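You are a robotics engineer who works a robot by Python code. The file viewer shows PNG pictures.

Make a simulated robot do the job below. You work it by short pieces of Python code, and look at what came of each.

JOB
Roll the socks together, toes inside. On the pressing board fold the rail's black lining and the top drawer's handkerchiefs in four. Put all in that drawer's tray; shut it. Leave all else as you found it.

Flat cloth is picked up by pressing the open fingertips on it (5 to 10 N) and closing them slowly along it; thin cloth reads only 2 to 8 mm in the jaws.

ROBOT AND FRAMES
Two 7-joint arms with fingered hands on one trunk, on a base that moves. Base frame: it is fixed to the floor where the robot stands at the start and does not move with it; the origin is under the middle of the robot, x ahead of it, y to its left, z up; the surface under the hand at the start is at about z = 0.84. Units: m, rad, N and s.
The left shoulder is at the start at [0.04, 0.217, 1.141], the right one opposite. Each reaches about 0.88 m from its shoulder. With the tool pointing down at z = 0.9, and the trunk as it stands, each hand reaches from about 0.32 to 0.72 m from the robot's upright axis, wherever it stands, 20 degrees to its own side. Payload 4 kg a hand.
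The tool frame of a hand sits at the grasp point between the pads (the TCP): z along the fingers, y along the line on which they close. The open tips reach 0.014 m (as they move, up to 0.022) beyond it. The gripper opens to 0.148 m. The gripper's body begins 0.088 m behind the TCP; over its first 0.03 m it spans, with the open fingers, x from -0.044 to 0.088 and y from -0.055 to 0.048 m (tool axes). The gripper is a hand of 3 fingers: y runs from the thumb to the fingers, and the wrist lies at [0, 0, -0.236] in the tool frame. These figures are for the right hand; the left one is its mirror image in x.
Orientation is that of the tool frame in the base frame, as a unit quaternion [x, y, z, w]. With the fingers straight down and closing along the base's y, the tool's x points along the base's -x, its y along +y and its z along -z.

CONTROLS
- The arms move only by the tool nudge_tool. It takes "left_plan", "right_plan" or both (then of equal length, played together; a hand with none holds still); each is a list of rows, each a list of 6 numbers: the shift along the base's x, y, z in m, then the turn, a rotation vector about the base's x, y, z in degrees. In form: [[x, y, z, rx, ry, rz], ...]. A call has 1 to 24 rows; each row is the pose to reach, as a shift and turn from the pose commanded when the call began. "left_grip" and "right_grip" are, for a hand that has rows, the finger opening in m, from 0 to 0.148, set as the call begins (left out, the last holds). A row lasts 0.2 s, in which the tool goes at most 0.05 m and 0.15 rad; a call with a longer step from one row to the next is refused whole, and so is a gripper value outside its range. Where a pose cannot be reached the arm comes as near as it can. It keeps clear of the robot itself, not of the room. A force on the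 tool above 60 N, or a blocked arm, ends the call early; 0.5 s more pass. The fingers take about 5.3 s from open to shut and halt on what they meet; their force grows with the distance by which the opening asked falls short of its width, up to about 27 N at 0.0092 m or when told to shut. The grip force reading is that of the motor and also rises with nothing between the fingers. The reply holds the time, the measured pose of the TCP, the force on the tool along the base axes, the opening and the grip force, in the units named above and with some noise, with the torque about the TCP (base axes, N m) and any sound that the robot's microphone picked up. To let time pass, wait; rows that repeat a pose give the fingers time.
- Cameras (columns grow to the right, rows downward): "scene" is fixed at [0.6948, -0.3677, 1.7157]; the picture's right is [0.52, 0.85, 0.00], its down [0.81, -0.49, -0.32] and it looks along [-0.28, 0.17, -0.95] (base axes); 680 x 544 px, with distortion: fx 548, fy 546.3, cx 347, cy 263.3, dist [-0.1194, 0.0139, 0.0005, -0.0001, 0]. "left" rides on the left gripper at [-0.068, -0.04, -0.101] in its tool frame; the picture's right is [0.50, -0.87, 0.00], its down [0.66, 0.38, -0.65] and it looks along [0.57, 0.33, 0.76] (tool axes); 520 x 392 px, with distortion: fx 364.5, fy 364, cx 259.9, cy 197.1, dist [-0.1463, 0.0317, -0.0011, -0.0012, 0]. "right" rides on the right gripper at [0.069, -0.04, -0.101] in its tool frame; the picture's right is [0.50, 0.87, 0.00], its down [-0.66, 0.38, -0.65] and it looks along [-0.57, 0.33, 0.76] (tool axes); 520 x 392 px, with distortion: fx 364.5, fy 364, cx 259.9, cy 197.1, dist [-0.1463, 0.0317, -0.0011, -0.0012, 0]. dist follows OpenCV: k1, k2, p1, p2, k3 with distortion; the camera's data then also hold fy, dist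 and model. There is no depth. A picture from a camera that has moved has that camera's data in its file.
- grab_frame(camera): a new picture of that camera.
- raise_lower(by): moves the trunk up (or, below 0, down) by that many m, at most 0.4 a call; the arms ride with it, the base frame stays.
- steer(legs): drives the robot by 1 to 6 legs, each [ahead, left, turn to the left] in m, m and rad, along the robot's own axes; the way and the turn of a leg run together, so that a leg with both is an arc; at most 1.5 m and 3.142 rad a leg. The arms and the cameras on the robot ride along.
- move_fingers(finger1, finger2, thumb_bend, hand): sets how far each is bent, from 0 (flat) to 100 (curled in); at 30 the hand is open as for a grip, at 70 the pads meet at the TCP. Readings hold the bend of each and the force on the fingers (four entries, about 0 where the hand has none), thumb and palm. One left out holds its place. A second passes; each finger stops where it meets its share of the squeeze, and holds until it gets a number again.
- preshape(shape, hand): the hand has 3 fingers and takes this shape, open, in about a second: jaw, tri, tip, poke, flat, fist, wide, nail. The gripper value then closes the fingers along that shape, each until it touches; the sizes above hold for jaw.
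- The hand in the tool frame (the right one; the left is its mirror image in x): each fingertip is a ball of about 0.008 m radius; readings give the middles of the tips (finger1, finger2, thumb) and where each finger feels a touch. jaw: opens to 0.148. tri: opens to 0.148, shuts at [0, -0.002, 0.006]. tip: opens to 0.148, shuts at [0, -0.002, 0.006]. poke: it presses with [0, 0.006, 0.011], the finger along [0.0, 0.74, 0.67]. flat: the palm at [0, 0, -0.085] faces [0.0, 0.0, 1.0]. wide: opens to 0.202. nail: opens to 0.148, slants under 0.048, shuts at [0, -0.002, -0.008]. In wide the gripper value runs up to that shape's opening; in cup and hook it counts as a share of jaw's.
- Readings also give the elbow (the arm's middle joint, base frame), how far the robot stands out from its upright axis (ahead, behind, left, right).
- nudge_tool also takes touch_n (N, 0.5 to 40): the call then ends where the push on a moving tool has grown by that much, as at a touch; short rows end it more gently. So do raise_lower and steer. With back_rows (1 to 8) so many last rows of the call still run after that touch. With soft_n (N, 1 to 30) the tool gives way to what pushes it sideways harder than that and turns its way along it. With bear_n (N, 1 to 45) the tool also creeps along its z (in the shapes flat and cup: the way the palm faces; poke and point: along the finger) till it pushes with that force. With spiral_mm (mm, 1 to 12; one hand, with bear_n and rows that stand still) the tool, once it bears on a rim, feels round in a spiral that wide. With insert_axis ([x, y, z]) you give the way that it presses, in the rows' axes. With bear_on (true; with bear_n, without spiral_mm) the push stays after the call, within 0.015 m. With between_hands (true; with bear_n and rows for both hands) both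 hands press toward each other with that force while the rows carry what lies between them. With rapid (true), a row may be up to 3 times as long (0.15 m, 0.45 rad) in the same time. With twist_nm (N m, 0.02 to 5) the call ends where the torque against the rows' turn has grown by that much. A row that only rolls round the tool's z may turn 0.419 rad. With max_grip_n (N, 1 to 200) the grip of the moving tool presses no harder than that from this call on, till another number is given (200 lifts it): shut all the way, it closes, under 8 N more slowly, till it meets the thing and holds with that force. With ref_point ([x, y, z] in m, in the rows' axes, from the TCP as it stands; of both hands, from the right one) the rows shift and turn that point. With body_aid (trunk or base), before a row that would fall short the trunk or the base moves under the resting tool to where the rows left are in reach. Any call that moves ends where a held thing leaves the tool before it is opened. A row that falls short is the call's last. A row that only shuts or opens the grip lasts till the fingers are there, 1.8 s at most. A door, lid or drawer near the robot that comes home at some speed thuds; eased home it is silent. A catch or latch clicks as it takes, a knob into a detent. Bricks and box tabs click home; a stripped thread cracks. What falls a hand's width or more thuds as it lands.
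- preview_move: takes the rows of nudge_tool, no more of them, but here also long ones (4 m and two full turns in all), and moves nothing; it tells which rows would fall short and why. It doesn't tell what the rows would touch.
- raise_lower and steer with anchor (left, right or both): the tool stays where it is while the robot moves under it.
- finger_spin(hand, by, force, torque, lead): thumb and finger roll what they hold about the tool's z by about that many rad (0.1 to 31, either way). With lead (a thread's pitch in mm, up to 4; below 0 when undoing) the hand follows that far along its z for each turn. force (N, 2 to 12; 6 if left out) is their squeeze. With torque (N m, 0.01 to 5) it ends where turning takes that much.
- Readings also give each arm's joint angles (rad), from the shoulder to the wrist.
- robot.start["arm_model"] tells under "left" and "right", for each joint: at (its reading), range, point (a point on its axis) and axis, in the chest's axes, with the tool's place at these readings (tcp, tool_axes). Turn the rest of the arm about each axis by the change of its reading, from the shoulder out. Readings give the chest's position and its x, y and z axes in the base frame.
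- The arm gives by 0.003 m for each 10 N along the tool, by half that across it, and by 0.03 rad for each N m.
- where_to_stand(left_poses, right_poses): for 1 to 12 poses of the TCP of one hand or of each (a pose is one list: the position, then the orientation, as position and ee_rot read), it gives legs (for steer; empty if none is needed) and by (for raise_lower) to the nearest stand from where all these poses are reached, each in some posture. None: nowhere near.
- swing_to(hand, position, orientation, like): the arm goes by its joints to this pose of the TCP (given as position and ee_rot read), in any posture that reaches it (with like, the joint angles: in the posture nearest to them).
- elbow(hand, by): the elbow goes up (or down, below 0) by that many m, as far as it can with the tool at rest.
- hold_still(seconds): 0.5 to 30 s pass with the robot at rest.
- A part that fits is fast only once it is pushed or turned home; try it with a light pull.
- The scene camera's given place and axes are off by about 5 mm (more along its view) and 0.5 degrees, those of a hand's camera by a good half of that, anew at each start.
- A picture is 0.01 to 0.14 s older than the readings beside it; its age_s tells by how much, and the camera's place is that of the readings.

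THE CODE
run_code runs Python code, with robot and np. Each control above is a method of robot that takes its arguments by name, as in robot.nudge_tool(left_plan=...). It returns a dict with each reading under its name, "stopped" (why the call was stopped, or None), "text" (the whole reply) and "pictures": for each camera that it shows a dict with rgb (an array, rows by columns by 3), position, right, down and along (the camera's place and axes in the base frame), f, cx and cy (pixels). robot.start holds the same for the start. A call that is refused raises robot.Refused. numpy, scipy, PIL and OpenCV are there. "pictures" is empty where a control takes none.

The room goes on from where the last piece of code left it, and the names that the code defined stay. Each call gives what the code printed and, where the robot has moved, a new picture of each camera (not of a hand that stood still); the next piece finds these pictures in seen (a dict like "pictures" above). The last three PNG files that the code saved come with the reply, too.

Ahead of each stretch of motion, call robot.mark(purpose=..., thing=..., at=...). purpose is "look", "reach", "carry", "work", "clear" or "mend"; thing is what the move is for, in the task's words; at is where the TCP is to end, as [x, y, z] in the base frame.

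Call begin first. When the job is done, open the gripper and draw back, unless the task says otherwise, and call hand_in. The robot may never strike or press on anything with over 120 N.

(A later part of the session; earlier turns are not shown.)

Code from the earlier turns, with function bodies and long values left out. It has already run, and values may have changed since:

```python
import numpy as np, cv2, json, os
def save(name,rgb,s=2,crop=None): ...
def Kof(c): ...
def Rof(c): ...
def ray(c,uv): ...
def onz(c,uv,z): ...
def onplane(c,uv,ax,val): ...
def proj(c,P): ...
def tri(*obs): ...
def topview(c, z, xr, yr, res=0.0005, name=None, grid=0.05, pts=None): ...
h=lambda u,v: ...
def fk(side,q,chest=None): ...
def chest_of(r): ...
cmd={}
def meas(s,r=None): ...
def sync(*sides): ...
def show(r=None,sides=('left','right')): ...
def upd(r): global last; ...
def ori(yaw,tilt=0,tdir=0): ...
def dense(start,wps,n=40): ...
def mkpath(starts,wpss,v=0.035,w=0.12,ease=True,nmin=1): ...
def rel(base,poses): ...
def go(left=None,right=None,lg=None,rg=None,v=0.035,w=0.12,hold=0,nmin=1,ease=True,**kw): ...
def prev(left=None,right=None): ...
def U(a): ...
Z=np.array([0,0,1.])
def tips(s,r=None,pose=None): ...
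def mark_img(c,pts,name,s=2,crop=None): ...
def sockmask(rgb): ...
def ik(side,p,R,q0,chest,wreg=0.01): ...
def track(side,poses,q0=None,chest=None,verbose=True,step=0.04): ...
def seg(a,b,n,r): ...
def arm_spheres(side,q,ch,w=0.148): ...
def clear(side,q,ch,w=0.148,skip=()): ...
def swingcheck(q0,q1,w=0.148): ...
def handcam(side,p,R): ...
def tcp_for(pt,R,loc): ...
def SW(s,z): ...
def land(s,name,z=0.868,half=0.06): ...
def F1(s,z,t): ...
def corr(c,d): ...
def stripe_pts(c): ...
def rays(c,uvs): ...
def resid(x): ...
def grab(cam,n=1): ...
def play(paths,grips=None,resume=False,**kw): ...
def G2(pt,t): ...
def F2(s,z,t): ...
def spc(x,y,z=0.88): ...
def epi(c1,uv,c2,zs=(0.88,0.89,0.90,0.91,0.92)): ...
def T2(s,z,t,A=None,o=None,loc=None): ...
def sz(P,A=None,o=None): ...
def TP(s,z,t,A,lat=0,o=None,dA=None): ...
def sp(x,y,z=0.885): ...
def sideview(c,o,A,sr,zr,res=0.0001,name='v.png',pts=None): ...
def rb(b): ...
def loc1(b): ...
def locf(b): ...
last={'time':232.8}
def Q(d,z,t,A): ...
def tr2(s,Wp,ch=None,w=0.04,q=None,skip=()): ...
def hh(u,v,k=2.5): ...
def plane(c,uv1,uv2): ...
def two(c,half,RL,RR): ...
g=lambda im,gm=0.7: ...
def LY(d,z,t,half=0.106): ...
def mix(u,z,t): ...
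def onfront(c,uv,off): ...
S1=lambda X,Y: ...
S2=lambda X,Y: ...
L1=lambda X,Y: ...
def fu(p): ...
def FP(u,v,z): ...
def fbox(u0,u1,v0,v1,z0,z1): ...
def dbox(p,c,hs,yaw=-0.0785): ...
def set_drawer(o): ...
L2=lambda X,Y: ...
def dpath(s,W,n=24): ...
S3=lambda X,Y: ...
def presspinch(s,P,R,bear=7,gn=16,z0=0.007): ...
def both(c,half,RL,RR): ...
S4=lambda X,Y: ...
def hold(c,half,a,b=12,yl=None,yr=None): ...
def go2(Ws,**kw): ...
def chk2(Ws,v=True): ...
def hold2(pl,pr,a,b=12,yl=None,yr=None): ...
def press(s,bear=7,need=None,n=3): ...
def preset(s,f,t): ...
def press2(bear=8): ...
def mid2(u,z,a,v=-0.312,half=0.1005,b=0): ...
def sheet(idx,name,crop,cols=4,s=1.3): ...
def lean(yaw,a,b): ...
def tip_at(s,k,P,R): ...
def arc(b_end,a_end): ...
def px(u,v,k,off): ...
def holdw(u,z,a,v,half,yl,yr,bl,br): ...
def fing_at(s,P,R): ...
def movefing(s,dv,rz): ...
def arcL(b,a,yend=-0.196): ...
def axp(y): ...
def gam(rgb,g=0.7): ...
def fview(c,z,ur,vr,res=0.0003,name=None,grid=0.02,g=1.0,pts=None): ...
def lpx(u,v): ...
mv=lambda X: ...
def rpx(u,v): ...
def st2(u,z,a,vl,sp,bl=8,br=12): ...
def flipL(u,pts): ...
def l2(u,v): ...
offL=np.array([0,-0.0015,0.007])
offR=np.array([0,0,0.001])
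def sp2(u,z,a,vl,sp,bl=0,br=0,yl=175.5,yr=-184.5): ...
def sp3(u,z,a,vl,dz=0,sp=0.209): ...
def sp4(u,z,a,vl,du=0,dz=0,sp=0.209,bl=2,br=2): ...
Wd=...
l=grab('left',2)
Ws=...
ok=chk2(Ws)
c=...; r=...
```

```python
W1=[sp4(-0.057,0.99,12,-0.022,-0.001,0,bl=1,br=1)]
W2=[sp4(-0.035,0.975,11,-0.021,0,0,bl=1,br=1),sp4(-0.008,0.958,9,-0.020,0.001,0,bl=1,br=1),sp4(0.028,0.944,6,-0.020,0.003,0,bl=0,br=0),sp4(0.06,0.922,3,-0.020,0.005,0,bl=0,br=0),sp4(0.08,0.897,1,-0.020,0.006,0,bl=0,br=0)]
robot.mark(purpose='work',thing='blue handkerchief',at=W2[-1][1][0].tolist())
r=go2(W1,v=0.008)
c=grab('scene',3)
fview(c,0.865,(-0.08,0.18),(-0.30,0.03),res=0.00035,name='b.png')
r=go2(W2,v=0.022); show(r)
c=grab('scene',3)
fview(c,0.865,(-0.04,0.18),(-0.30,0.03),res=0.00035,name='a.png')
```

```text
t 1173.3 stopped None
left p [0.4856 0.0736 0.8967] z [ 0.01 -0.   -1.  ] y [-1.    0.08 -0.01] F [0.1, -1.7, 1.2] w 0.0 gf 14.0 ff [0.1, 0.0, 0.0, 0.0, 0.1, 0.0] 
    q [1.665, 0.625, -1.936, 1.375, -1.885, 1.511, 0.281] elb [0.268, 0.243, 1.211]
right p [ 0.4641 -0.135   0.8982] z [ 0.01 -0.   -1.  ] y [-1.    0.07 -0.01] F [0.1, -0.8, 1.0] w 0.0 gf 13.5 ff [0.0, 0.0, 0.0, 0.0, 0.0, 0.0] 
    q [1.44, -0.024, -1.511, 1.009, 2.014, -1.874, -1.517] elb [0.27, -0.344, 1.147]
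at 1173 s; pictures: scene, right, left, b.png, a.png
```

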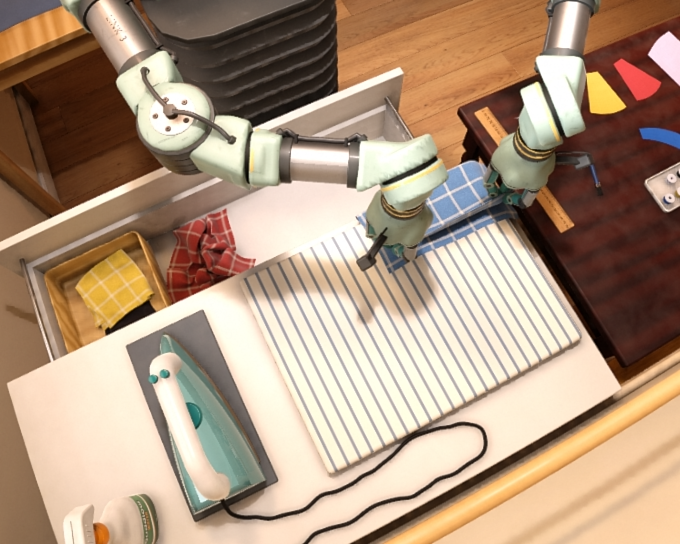

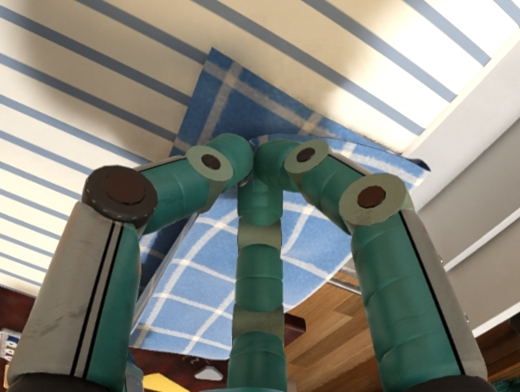

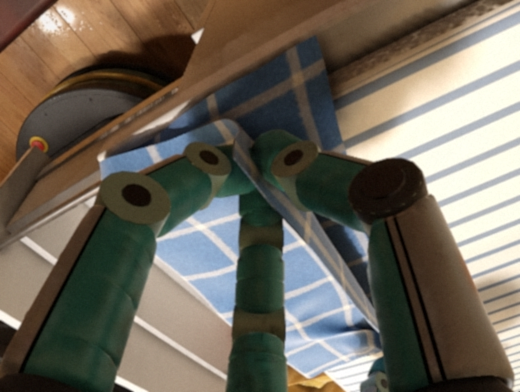

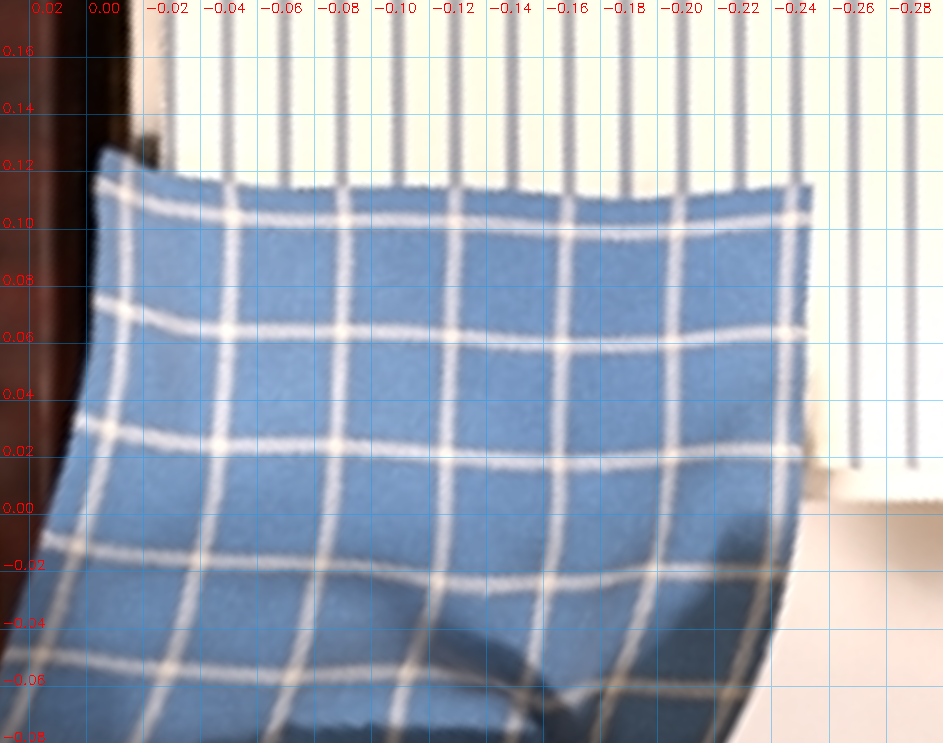

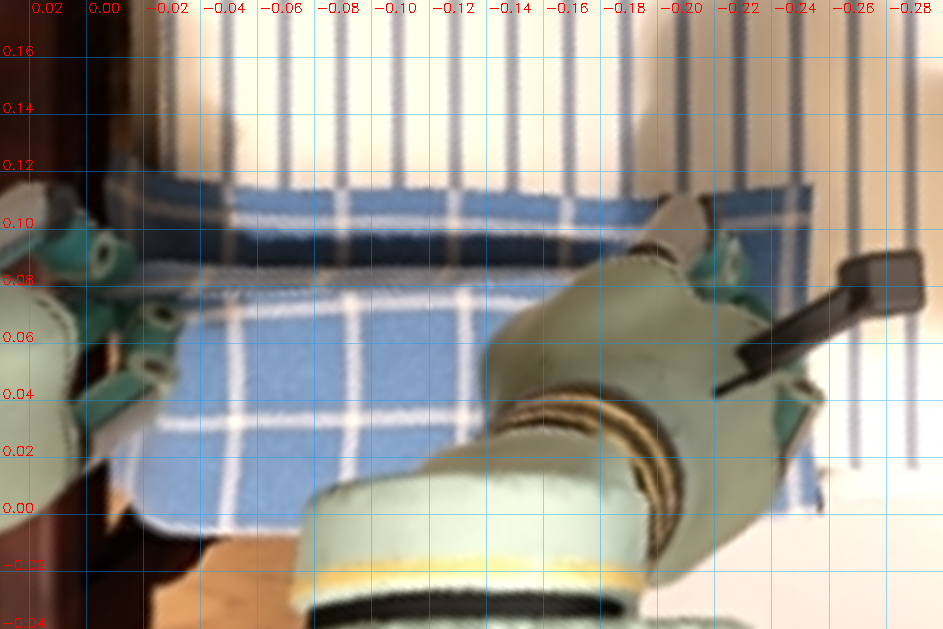

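```python
l=grab('left',3); r=grab('right',3)
fview(l,0.868,(-0.04,0.16),(-0.28,0.03),res=0.00035,name='l.png',g=1.0)
fview(r,0.868,(-0.04,0.16),(-0.28,0.03),res=0.00035,name='r.png',g=1.0)
print(fu(l['position']),fu(r['position']),fu(c['position']))
save('l2.png',l['rgb'],3,(80,20,400,392))
```

```text
[0.1259 0.0475 0.9988] [ 0.1206 -0.3014  1.0032] [ 0.3278 -0.4392  1.7118]
at 1173 s; pictures: l.png, r.png, l2.png
```

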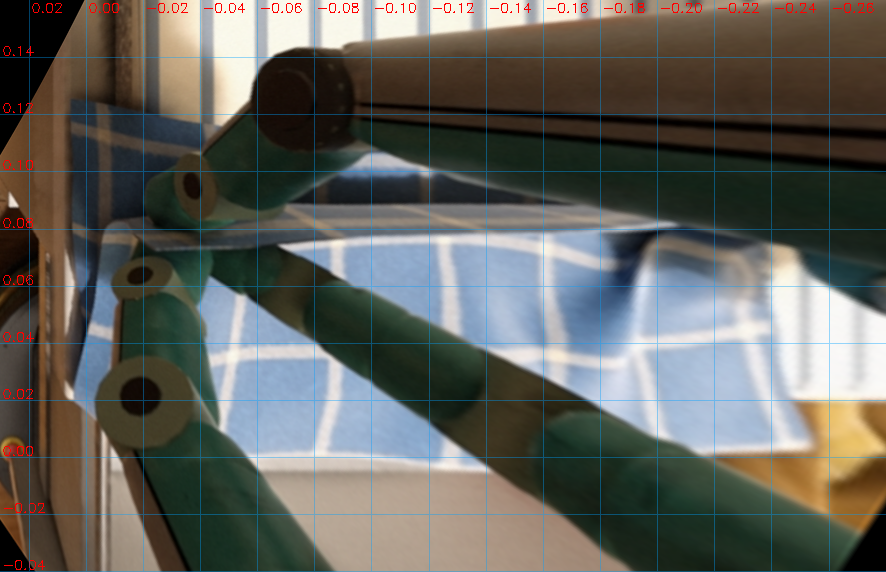

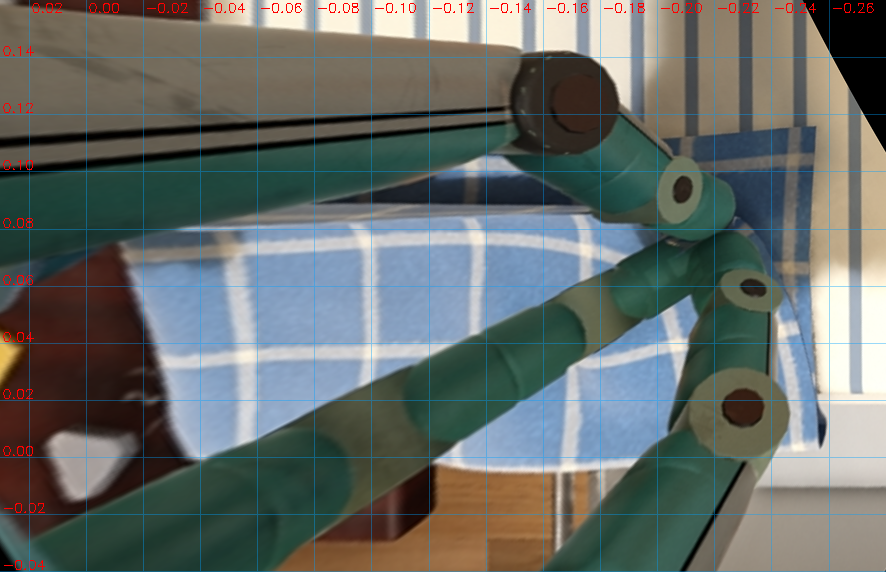

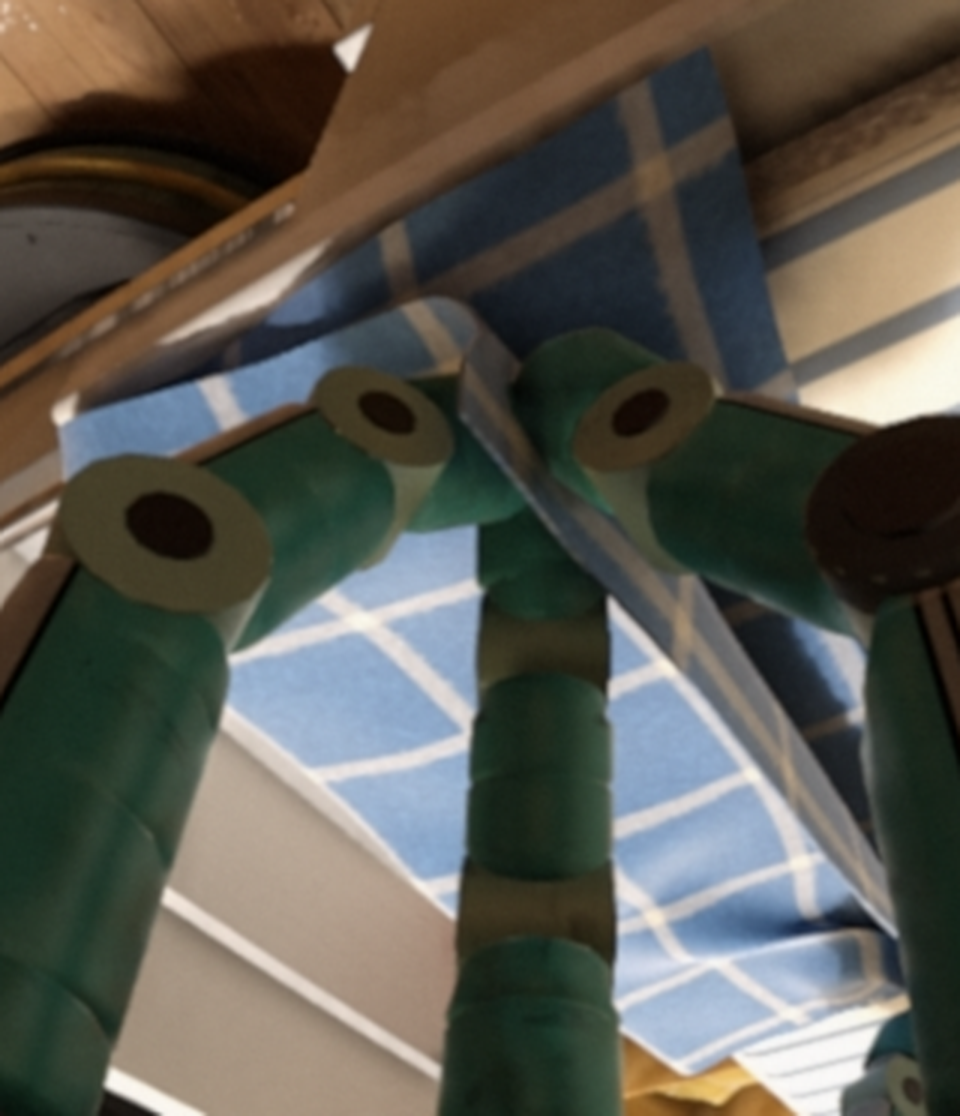

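```python
W=[sp4(0.086,0.882,0,-0.020,0.006,0,bl=0,br=0)]
robot.mark(purpose='work',thing='blue handkerchief',at=W[-1][1][0].tolist())
r=go2(W,v=0.012); show(r)
robot.mark(purpose='clear',thing='blue handkerchief',at=FP(0.10,-0.265,0.90).tolist())
r=go(left=[cmd['left']],right=[cmd['right']],lg=0.026,rg=0.026,hold=3)
show(r)
c=grab('scene',3)
fview(c,0.865,(-0.04,0.18),(-0.30,0.03),res=0.00035,name='a.png')
l=grab('left',2); r=grab('right',2)
save('l.png',l['rgb'],2); save('r.png',r['rgb'],2)
```

```text
t 1174.3 stopped None
left p [0.4916 0.073  0.8813] z [-0. -0. -1.] y [-1.    0.08  0.  ] F [-0.9, -1.2, 1.6] w 0.0 gf 14.2 ff [0.1, 0.1, 0.1, 0.1, 0.0, 0.0] 
    q [1.63, 0.6, -1.934, 1.311, -1.869, 1.501, 0.246] elb [0.273, 0.235, 1.201]
right p [ 0.4707 -0.1353  0.883 ] z [-0.01 -0.   -1.  ] y [-1.    0.08  0.01] F [-0.4, 0.2, 1.3] w 0.0 gf 14.3 ff [0.0, 0.1, 0.0, 0.1, 0.0, 0.0] 
    q [1.414, -0.056, -1.504, 0.916, 1.995, -1.866, -1.58] elb [0.269, -0.333, 1.138]
t 1175.8 stopped None
left p [0.4918 0.0732 0.8818] z [-0. -0. -1.] y [-1.    0.08  0.  ] F [-0.5, -0.6, 2.1] w 0.0274 gf 0.1 ff [0.1, 0.1, 0.1, 0.1, 0.1, 0.1] 
    q [1.63, 0.6, -1.934, 1.311, -1.869, 1.501, 0.246] elb [0.273, 0.235, 1.201]
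right p [ 0.4706 -0.1356  0.8828] z [-0.01 -0.   -1.  ] y [-1.    0.08  0.01] F [-0.5, -0.6, 1.1] w 0.0256 gf 0.2 ff [0.1, 0.1, 0.1, 0.0, 0.0, 0.0] 
    q [1.414, -0.056, -1.504, 0.916, 1.993, -1.866, -1.58] elb [0.269, -0.333, 1.138]
at 1176 s; pictures: scene, right, left, a.png, l.png, r.png
```

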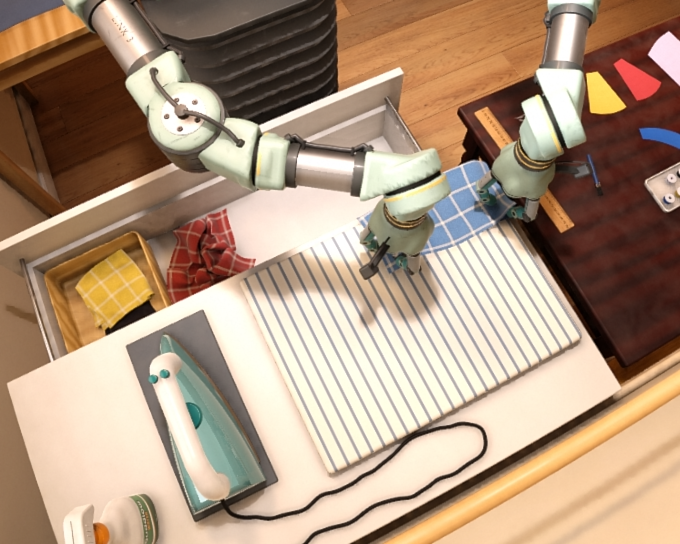

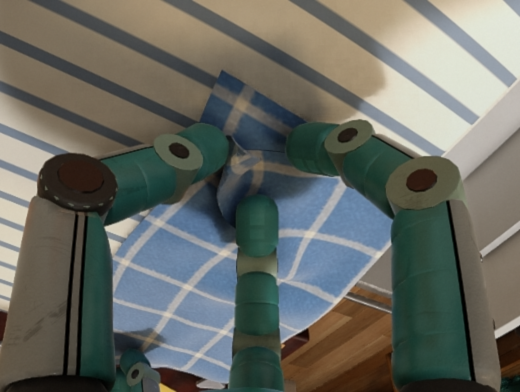

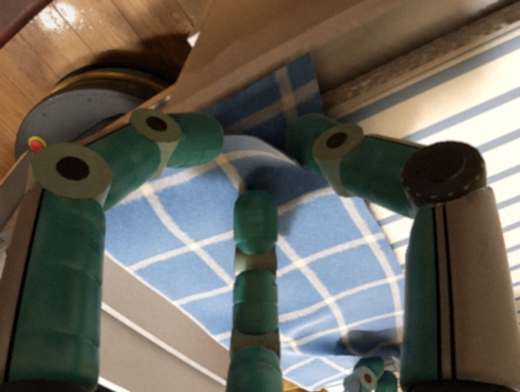

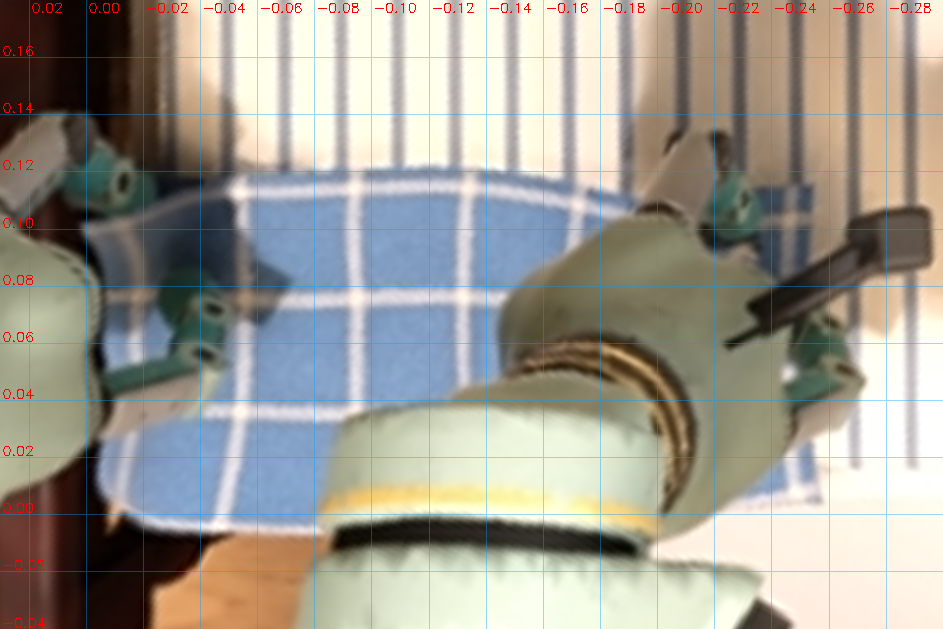

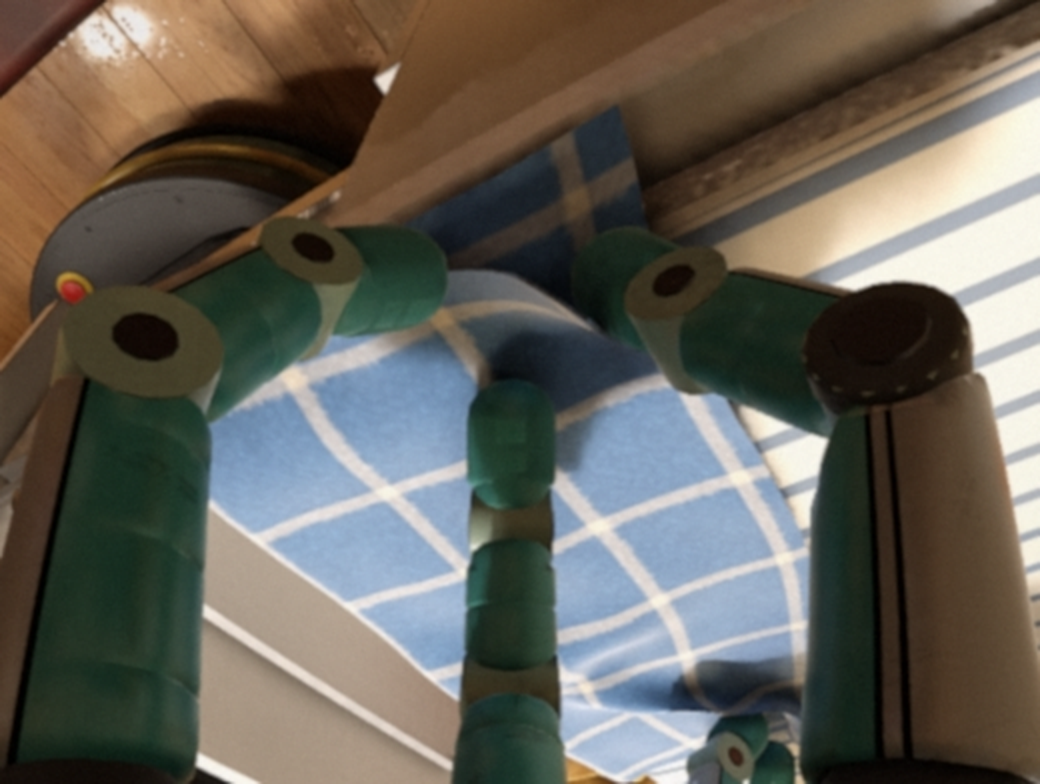

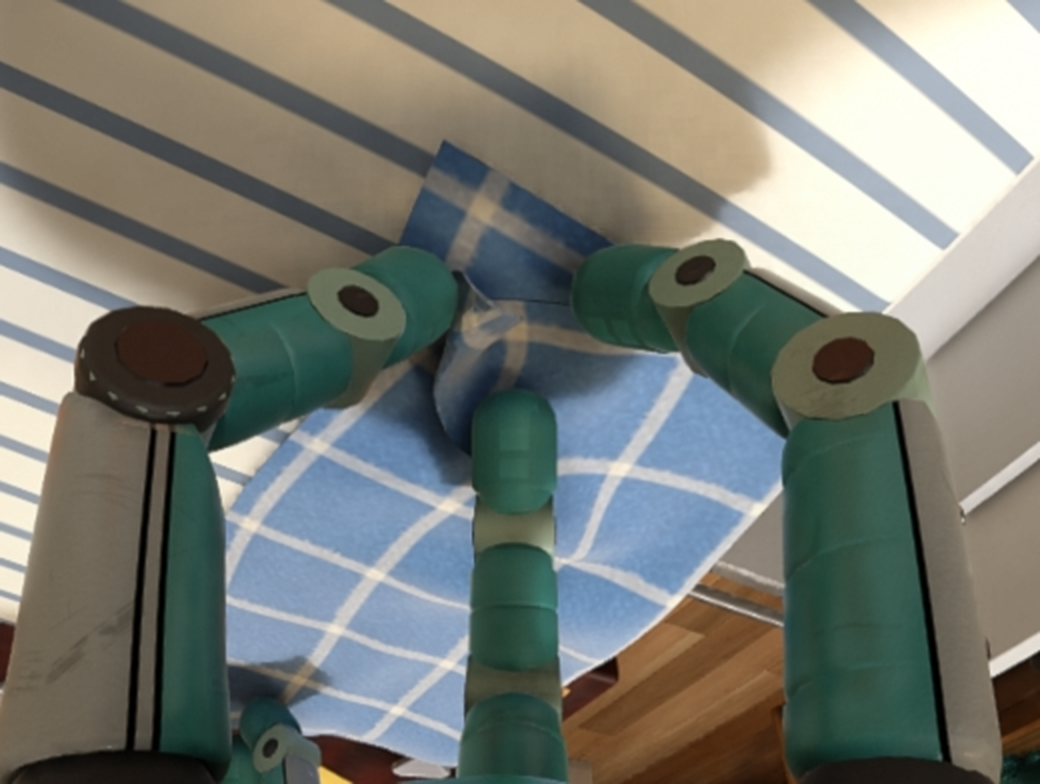

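```python
WL=[(FP(0.104,-0.002,0.886)+offL,lean(175.5,1,0)),(FP(0.112,0.022,0.897)+offL,lean(178,3,3)),(FP(0.10,0.045,0.925)+offL,lean(200,4,12))]
WR=[(FP(0.100,-0.246,0.884)+offR,lean(-184.5,2,0)),(FP(0.112,-0.266,0.892)+offR,lean(-184.5,5,0)),(FP(0.10,-0.30,0.93)+offR,lean(-195,8,-3))]
tr2('left',WL,w=0.026,skip=('board',)); tr2('right',WR,w=0.026,skip=('board',))
if 'every row' in prev(left=WL,right=WR)['text']:
    r=go(left=WL,right=WR,v=0.02,resume=True); show(r)
    c=grab('scene',3)
    fview(c,0.865,(-0.04,0.18),(-0.30,0.03),res=0.00035,name='a.png')
```

```text
[0.51 0.09 0.89] err 0.000 0.0 q [ 1.64  0.6  -1.94  1.24 -1.86  1.51  0.17] elb [0.28 0.24 1.2 ] wr [0.5  0.09 1.13]
       [('top', 0.037), ('dleft', 0.141), ('side', 0.152)]
[0.52 0.11 0.9 ] err 0.000 0.0 q [ 1.64  0.66 -1.9   1.22 -1.83  1.48  0.14] elb [0.27 0.26 1.2 ] wr [0.5  0.12 1.14]
       [('top', 0.049), ('side', 0.15), ('dleft', 0.161)]
[0.51 0.14 0.93] err 0.000 0.0 q [ 1.64  0.79 -1.81  1.25 -1.73  1.49  0.4 ] elb [0.24 0.3  1.2 ] wr [0.49 0.19 1.16]
       [('top', 0.083), ('side', 0.169), ('dleft', 0.192)]
[ 0.48 -0.15  0.88] err 0.000 0.0 q [ 1.41 -0.02 -1.5   0.93  1.94 -1.83 -1.62] elb [ 0.27 -0.34  1.14] wr [ 0.47 -0.15  1.12]
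       [('top', 0.029), ('iron', 0.2), ('handle', 0.21)]
[ 0.49 -0.17  0.89] err 0.000 0.0 q [ 1.42  0.04 -1.49  1.    1.9  -1.81 -1.62] elb [ 0.27 -0.37  1.14] wr [ 0.47 -0.17  1.13]
       [('top', 0.036), ('iron', 0.193), ('handle', 0.2)]
[ 0.48 -0.21  0.93] err 0.000 0.0 q [ 1.48  0.22 -1.5   1.29  1.93 -1.78 -1.34] elb [ 0.27 -0.43  1.16] wr [ 0.44 -0.22  1.16]
       [('top', 0.072), ('handle', 0.19), ('iron', 0.195)]
every row is in reach
left fingertips at the last pose, as now bent (base frame): [[0.488, 0.15, 0.915], [0.501, 0.116, 0.923], [0.525, 0.143, 0.919]]
right fingertips at the last pose, as now bent (base frame): [[0.465, -0.222, 0.922], [0.475, -0.187, 0.925], [0.5, -0.212, 0.927]]
t 1178.0 stopped None
left p [0.5055 0.1372 0.9248] z [ 0.05 -0.21 -0.98] y [-0.94 -0.34  0.03] F [0.4, -0.1, 0.4] w 0.0274 gf 0.1 ff [0.0, 0.0, 0.0, 0.0, 0.0, 0.0] 
    q [1.634, 0.803, -1.806, 1.258, -1.737, 1.487, 0.401] elb [0.235, 0.297, 1.203]
right p [ 0.4786 -0.2072  0.9307] z [ 0.14  0.04 -0.99] y [-0.96  0.27 -0.12] F [0.2, -0.9, 1.0] w 0.0256 gf 0.1 ff [0.0, 0.1, 0.0, 0.0, 0.1, 0.0] 
    q [1.48, 0.222, -1.494, 1.3, 1.936, -1.799, -1.318] elb [0.263, -0.434, 1.162]
at 1178 s; pictures: scene, right, left, a.png
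```

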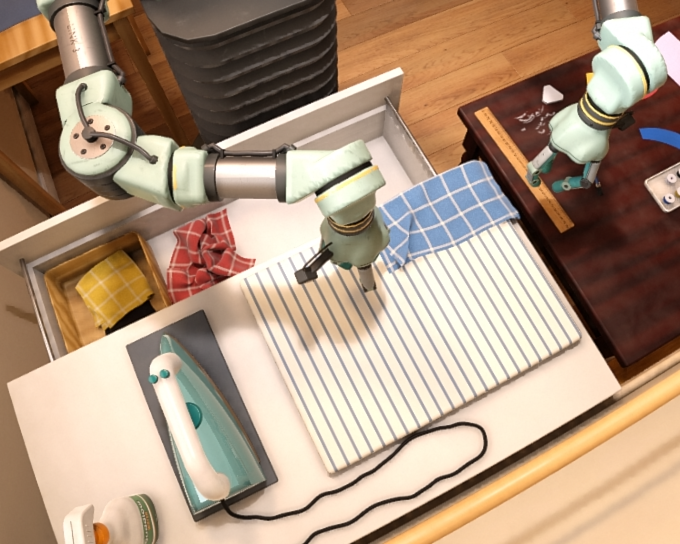

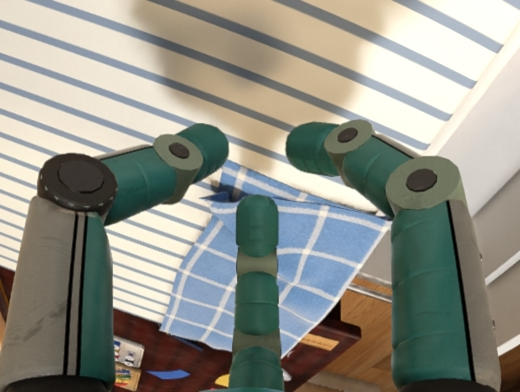

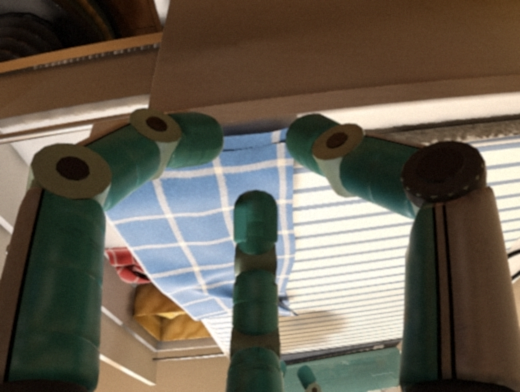

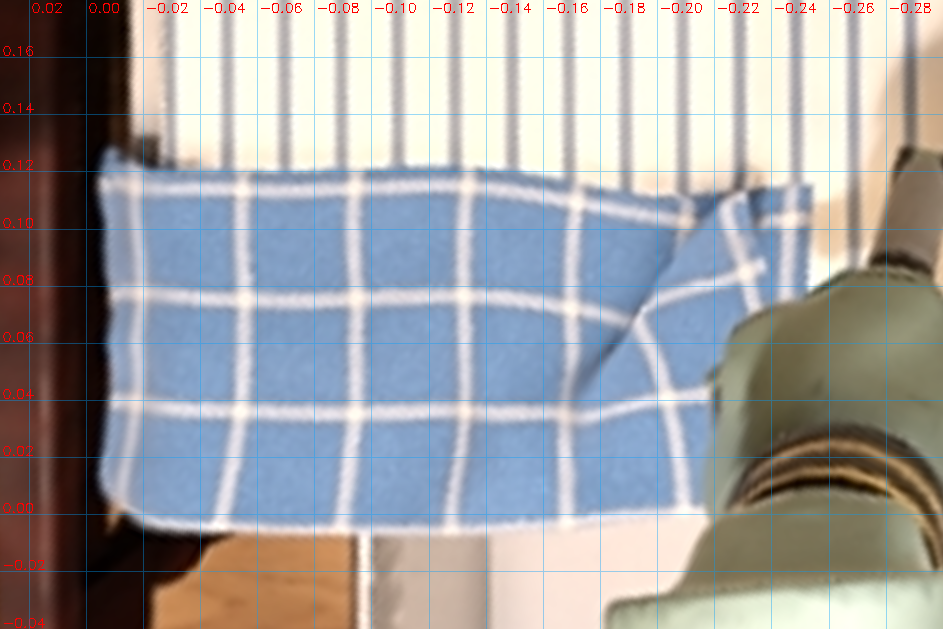

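```python
l=grab('left',4); r=grab('right',4); c=grab('scene',5)
save('r.png',r['rgb'],5,(170,130,410,290))
save('l.png',l['rgb'],7,(200,260,340,360))
save('a.png',c['rgb'],12,(365,200,435,285))
```

```text
at 1178 s; pictures: r.png, l.png, a.png
```

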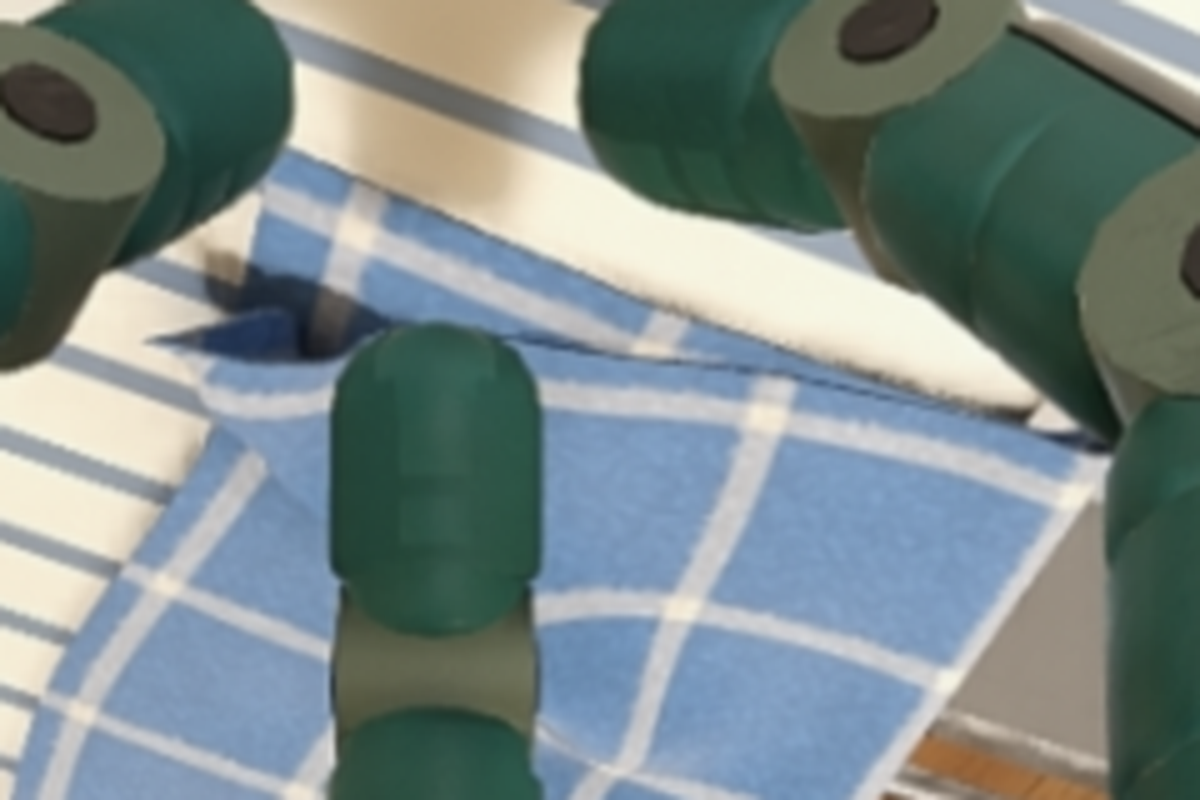

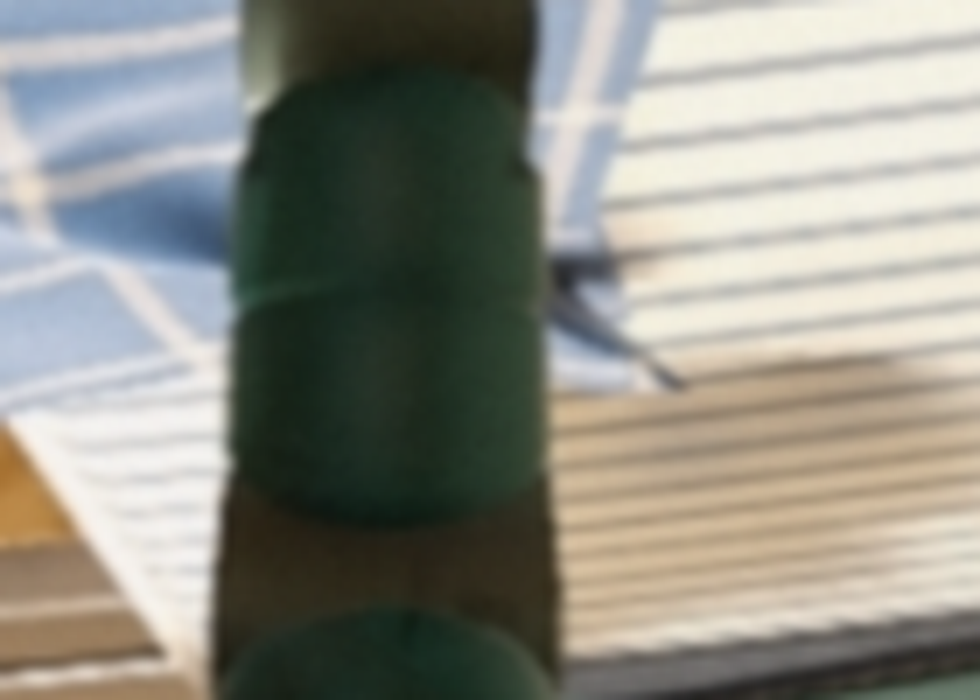

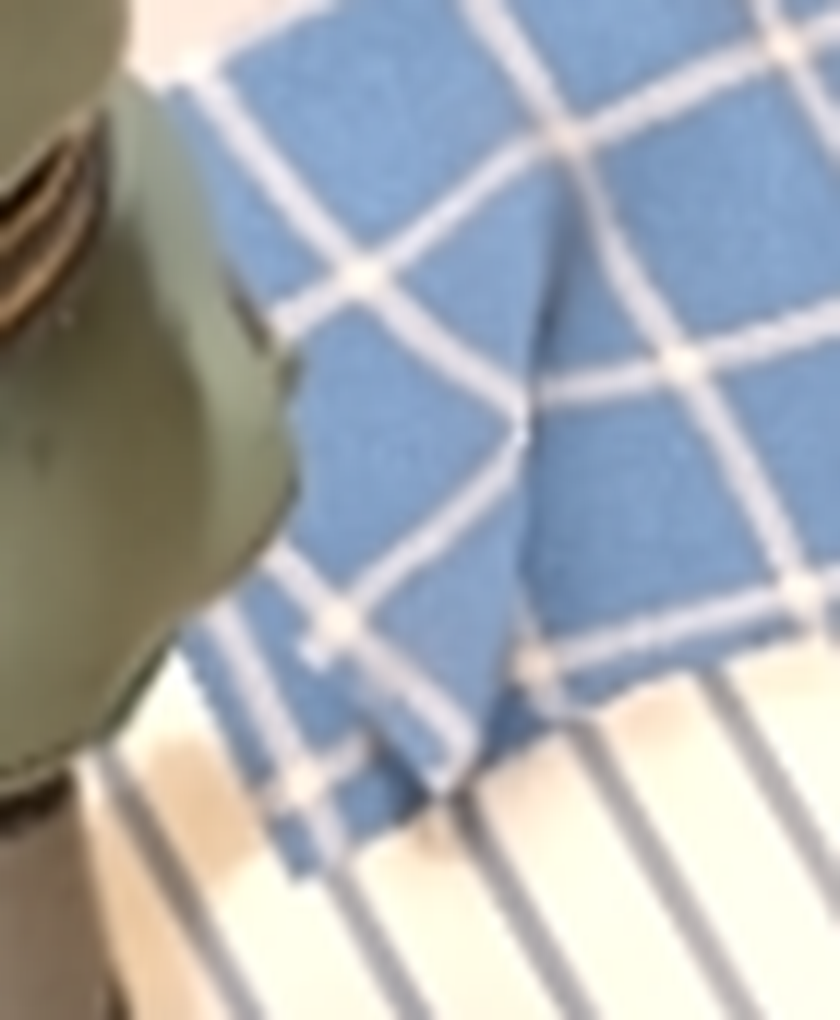

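```python
t=tri((r,(199.6,198.4)),(l,(298.3,315.1))); print(t); 
def F(t): return fu(t[0] if isinstance(t,tuple) else t).round(4)
print('tip',F(t),F(tri((r,(199.6,198.4)),(c,(401.7,266.3)))))
print('cross1',F(onz(r,(323,212.4),0.866)),'hem1',F(onz(r,(325,205),0.866)))
print('cross2',F(onz(c,(393.2,251.8),0.868)),'hem2',F(onz(c,(391,254.8),0.866)))
print('lower corner',F(onz(c,(365+298/12,200+882/12),0.863)),F(onz(r,(170+283/5,130+146/5),0.863)))
print('cross b',F(tri((c,(365+362/12,200+280/12)),(r,(170+682/5,130+607/5)))))
print(last['right_bend'],last['right_fingertips'])
fview(r,0.866,(-0.02,0.14),(-0.29,-0.12),res=0.0002,name='r.png',grid=0.01)
```

```text
(array([ 0.5058, -0.1433,  0.881 ]), [0.0006, 0.0006])
tip [ 0.1225 -0.2344  0.881 ] [ 0.1204 -0.2353  0.883 ]
cross1 [ 0.0483 -0.2443  0.866 ] hem1 [ 0.0499 -0.2503  0.866 ]
cross2 [ 0.0867 -0.2313  0.868 ] hem2 [ 0.0891 -0.2366  0.866 ]
lower corner [ 0.116  -0.2529  0.863 ] [ 0.115  -0.2544  0.863 ]
cross b [ 0.0412 -0.2028  0.8626]
[63.0, 63.0, 63.0] [[0.0176, 0.01, 0.0057], [-0.0176, 0.0102, 0.0059], [-0.0002, -0.0215, 0.0061]]
at 1178 s; pictures: r.png
```

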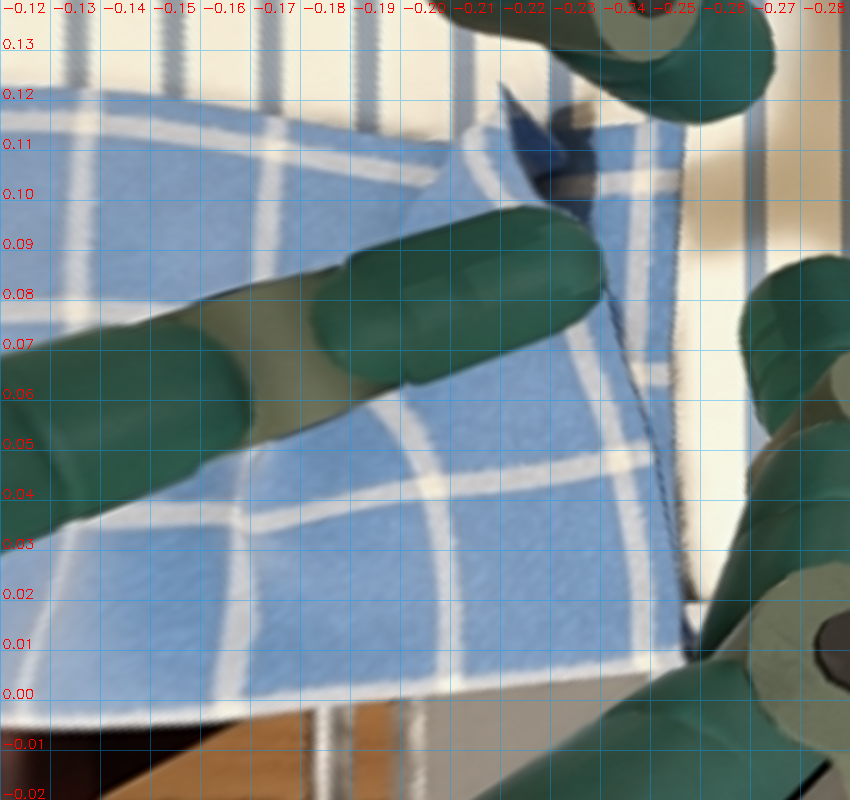

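```python
RR=lean(-364.5,20,-8)
th=np.array([0,-0.033,0.008])
PT=FP(0.083,-0.229,0.8745)
Pr=PT-RR.apply(th)
WR=[(FP(0.095,-0.285,0.945),lean(-250,12,-5)),(FP(0.10,-0.255,0.94),lean(-310,17,-7)),(Pr+Z*0.035+offR,RR)]
WL=[(FP(0.085,0.055,0.93)+offL,lean(222,3,22)),(FP(0.07,0.05,0.92)+offL,lean(244,1,32)),(FP(0.056,0.035,0.905)+offL,lean(265.5,0,40))]
tr2('left',WL,w=0.03,skip=('board',)); tr2('right',WR,w=0.05,skip=('board',))
prev(left=WL,right=WR);
```

```text
[0.49 0.15 0.94] err 0.000 0.0 q [ 1.59  0.87 -1.73  1.21 -1.59  1.51  0.63] elb [0.22 0.32 1.19] wr [0.49 0.24 1.16]
       [('top', 0.095), ('side', 0.17), ('dleft', 0.194)]
[0.48 0.14 0.93] err 0.000 0.0 q [ 1.5   0.91 -1.67  1.16 -1.44  1.53  0.88] elb [0.21 0.33 1.17] wr [0.48 0.27 1.13]
       [('top', 0.084), ('side', 0.156), ('dleft', 0.18)]
[0.46 0.13 0.91] err 0.000 0.0 q [ 1.41  0.93 -1.63  1.15 -1.3   1.5   1.18] elb [0.2  0.33 1.15] wr [0.47 0.28 1.09]
       [('top', 0.061), ('side', 0.143), ('dleft', 0.159)]
[ 0.47 -0.19  0.94] err 0.000 0.0 q [ 1.55  0.24 -1.59  1.39  1.89 -1.64 -0.33] elb [ 0.27 -0.44  1.18] wr [ 0.42 -0.21  1.17]
       [('top', 0.083), ('handle', 0.203), ('iron', 0.213)]
[ 0.48 -0.16  0.94] err 0.000 0.0 q [ 1.59  0.2  -1.69  1.42  1.78 -1.48  0.75] elb [ 0.27 -0.42  1.19] wr [ 0.41 -0.18  1.16]
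       [('top', 0.075), ('handle', 0.211), ('iron', 0.227)]
[ 0.49 -0.14  0.93] err 0.000 0.0 q [ 1.59  0.14 -1.75  1.37  1.71 -1.37  1.7 ] elb [ 0.27 -0.4   1.19] wr [ 0.41 -0.16  1.15]
       [('top', 0.062), ('handle', 0.216), ('iron', 0.229)]
every row is in reach
left fingertips at the last pose, as now bent (base frame): [[0.44, 0.12, 0.907], [0.477, 0.117, 0.907], [0.461, 0.143, 0.887]]
right fingertips at the last pose, as now bent (base frame): [[0.508, -0.122, 0.929], [0.506, -0.157, 0.924], [0.478, -0.136, 0.916]]
at 1178 s; pictures: scene
```

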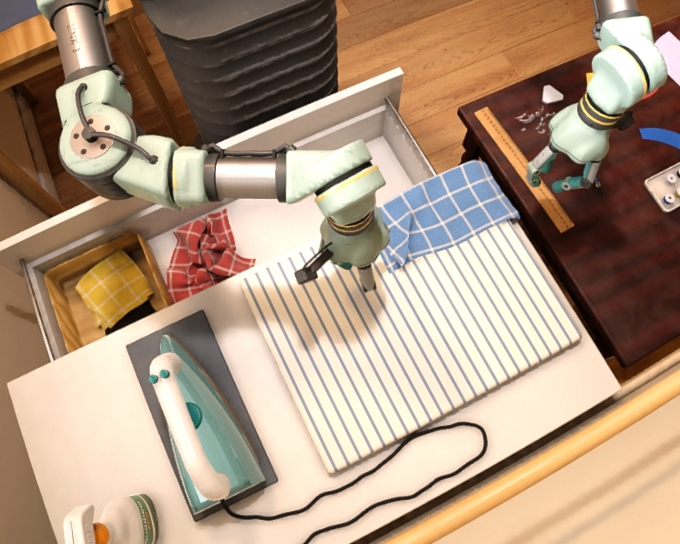

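```python
robot.mark(purpose='reach',thing='blue handkerchief',at=WR[-1][0].tolist())
r=go(left=WL,right=WR,lg=0.034,rg=0.05,v=0.035,w=0.14); show(r)
print([fu(t).round(4).tolist() for t in tips('right')],[fu(t).round(4).tolist() for t in tips('left')],last['left_bend'])
l=grab('left',2); rr=grab('right',2)
save('l.png',l['rgb'],2); save('r.png',rr['rgb'],2)
```

```text
t 1183.1 stopped None
left p [0.4606 0.1307 0.9052] z [-0.05 -0.64 -0.77] y [-0.06 -0.76  0.64] F [0.2, -0.7, 1.6] w 0.0346 gf 0.2 ff [0.0, 0.0, 0.0, 0.0, 0.1, 0.1] 
    q [1.395, 0.935, -1.613, 1.157, -1.314, 1.503, 1.166] elb [0.2, 0.334, 1.149]
right p [ 0.4958 -0.1398  0.9287] z [ 0.36  0.11 -0.93] y [ 0.93 -0.1   0.35] F [0.0, -1.3, 1.7] w 0.049 gf 0.0 ff [0.0, 0.0, 0.0, 0.0, 0.0, 0.0] 
    q [1.607, 0.141, -1.772, 1.393, 1.707, -1.353, 1.717] elb [0.27, -0.406, 1.2]
[[0.1289, -0.204, 0.9322], [0.1312, -0.2588, 0.9243], [0.0836, -0.2305, 0.9112]] [[0.0342, 0.0212, 0.9085], [0.0767, 0.0206, 0.9085], [0.0561, 0.0503, 0.884]] [61.0, 61.0, 60.0]
at 1183 s; pictures: scene, right, left, l.png, r.png
```

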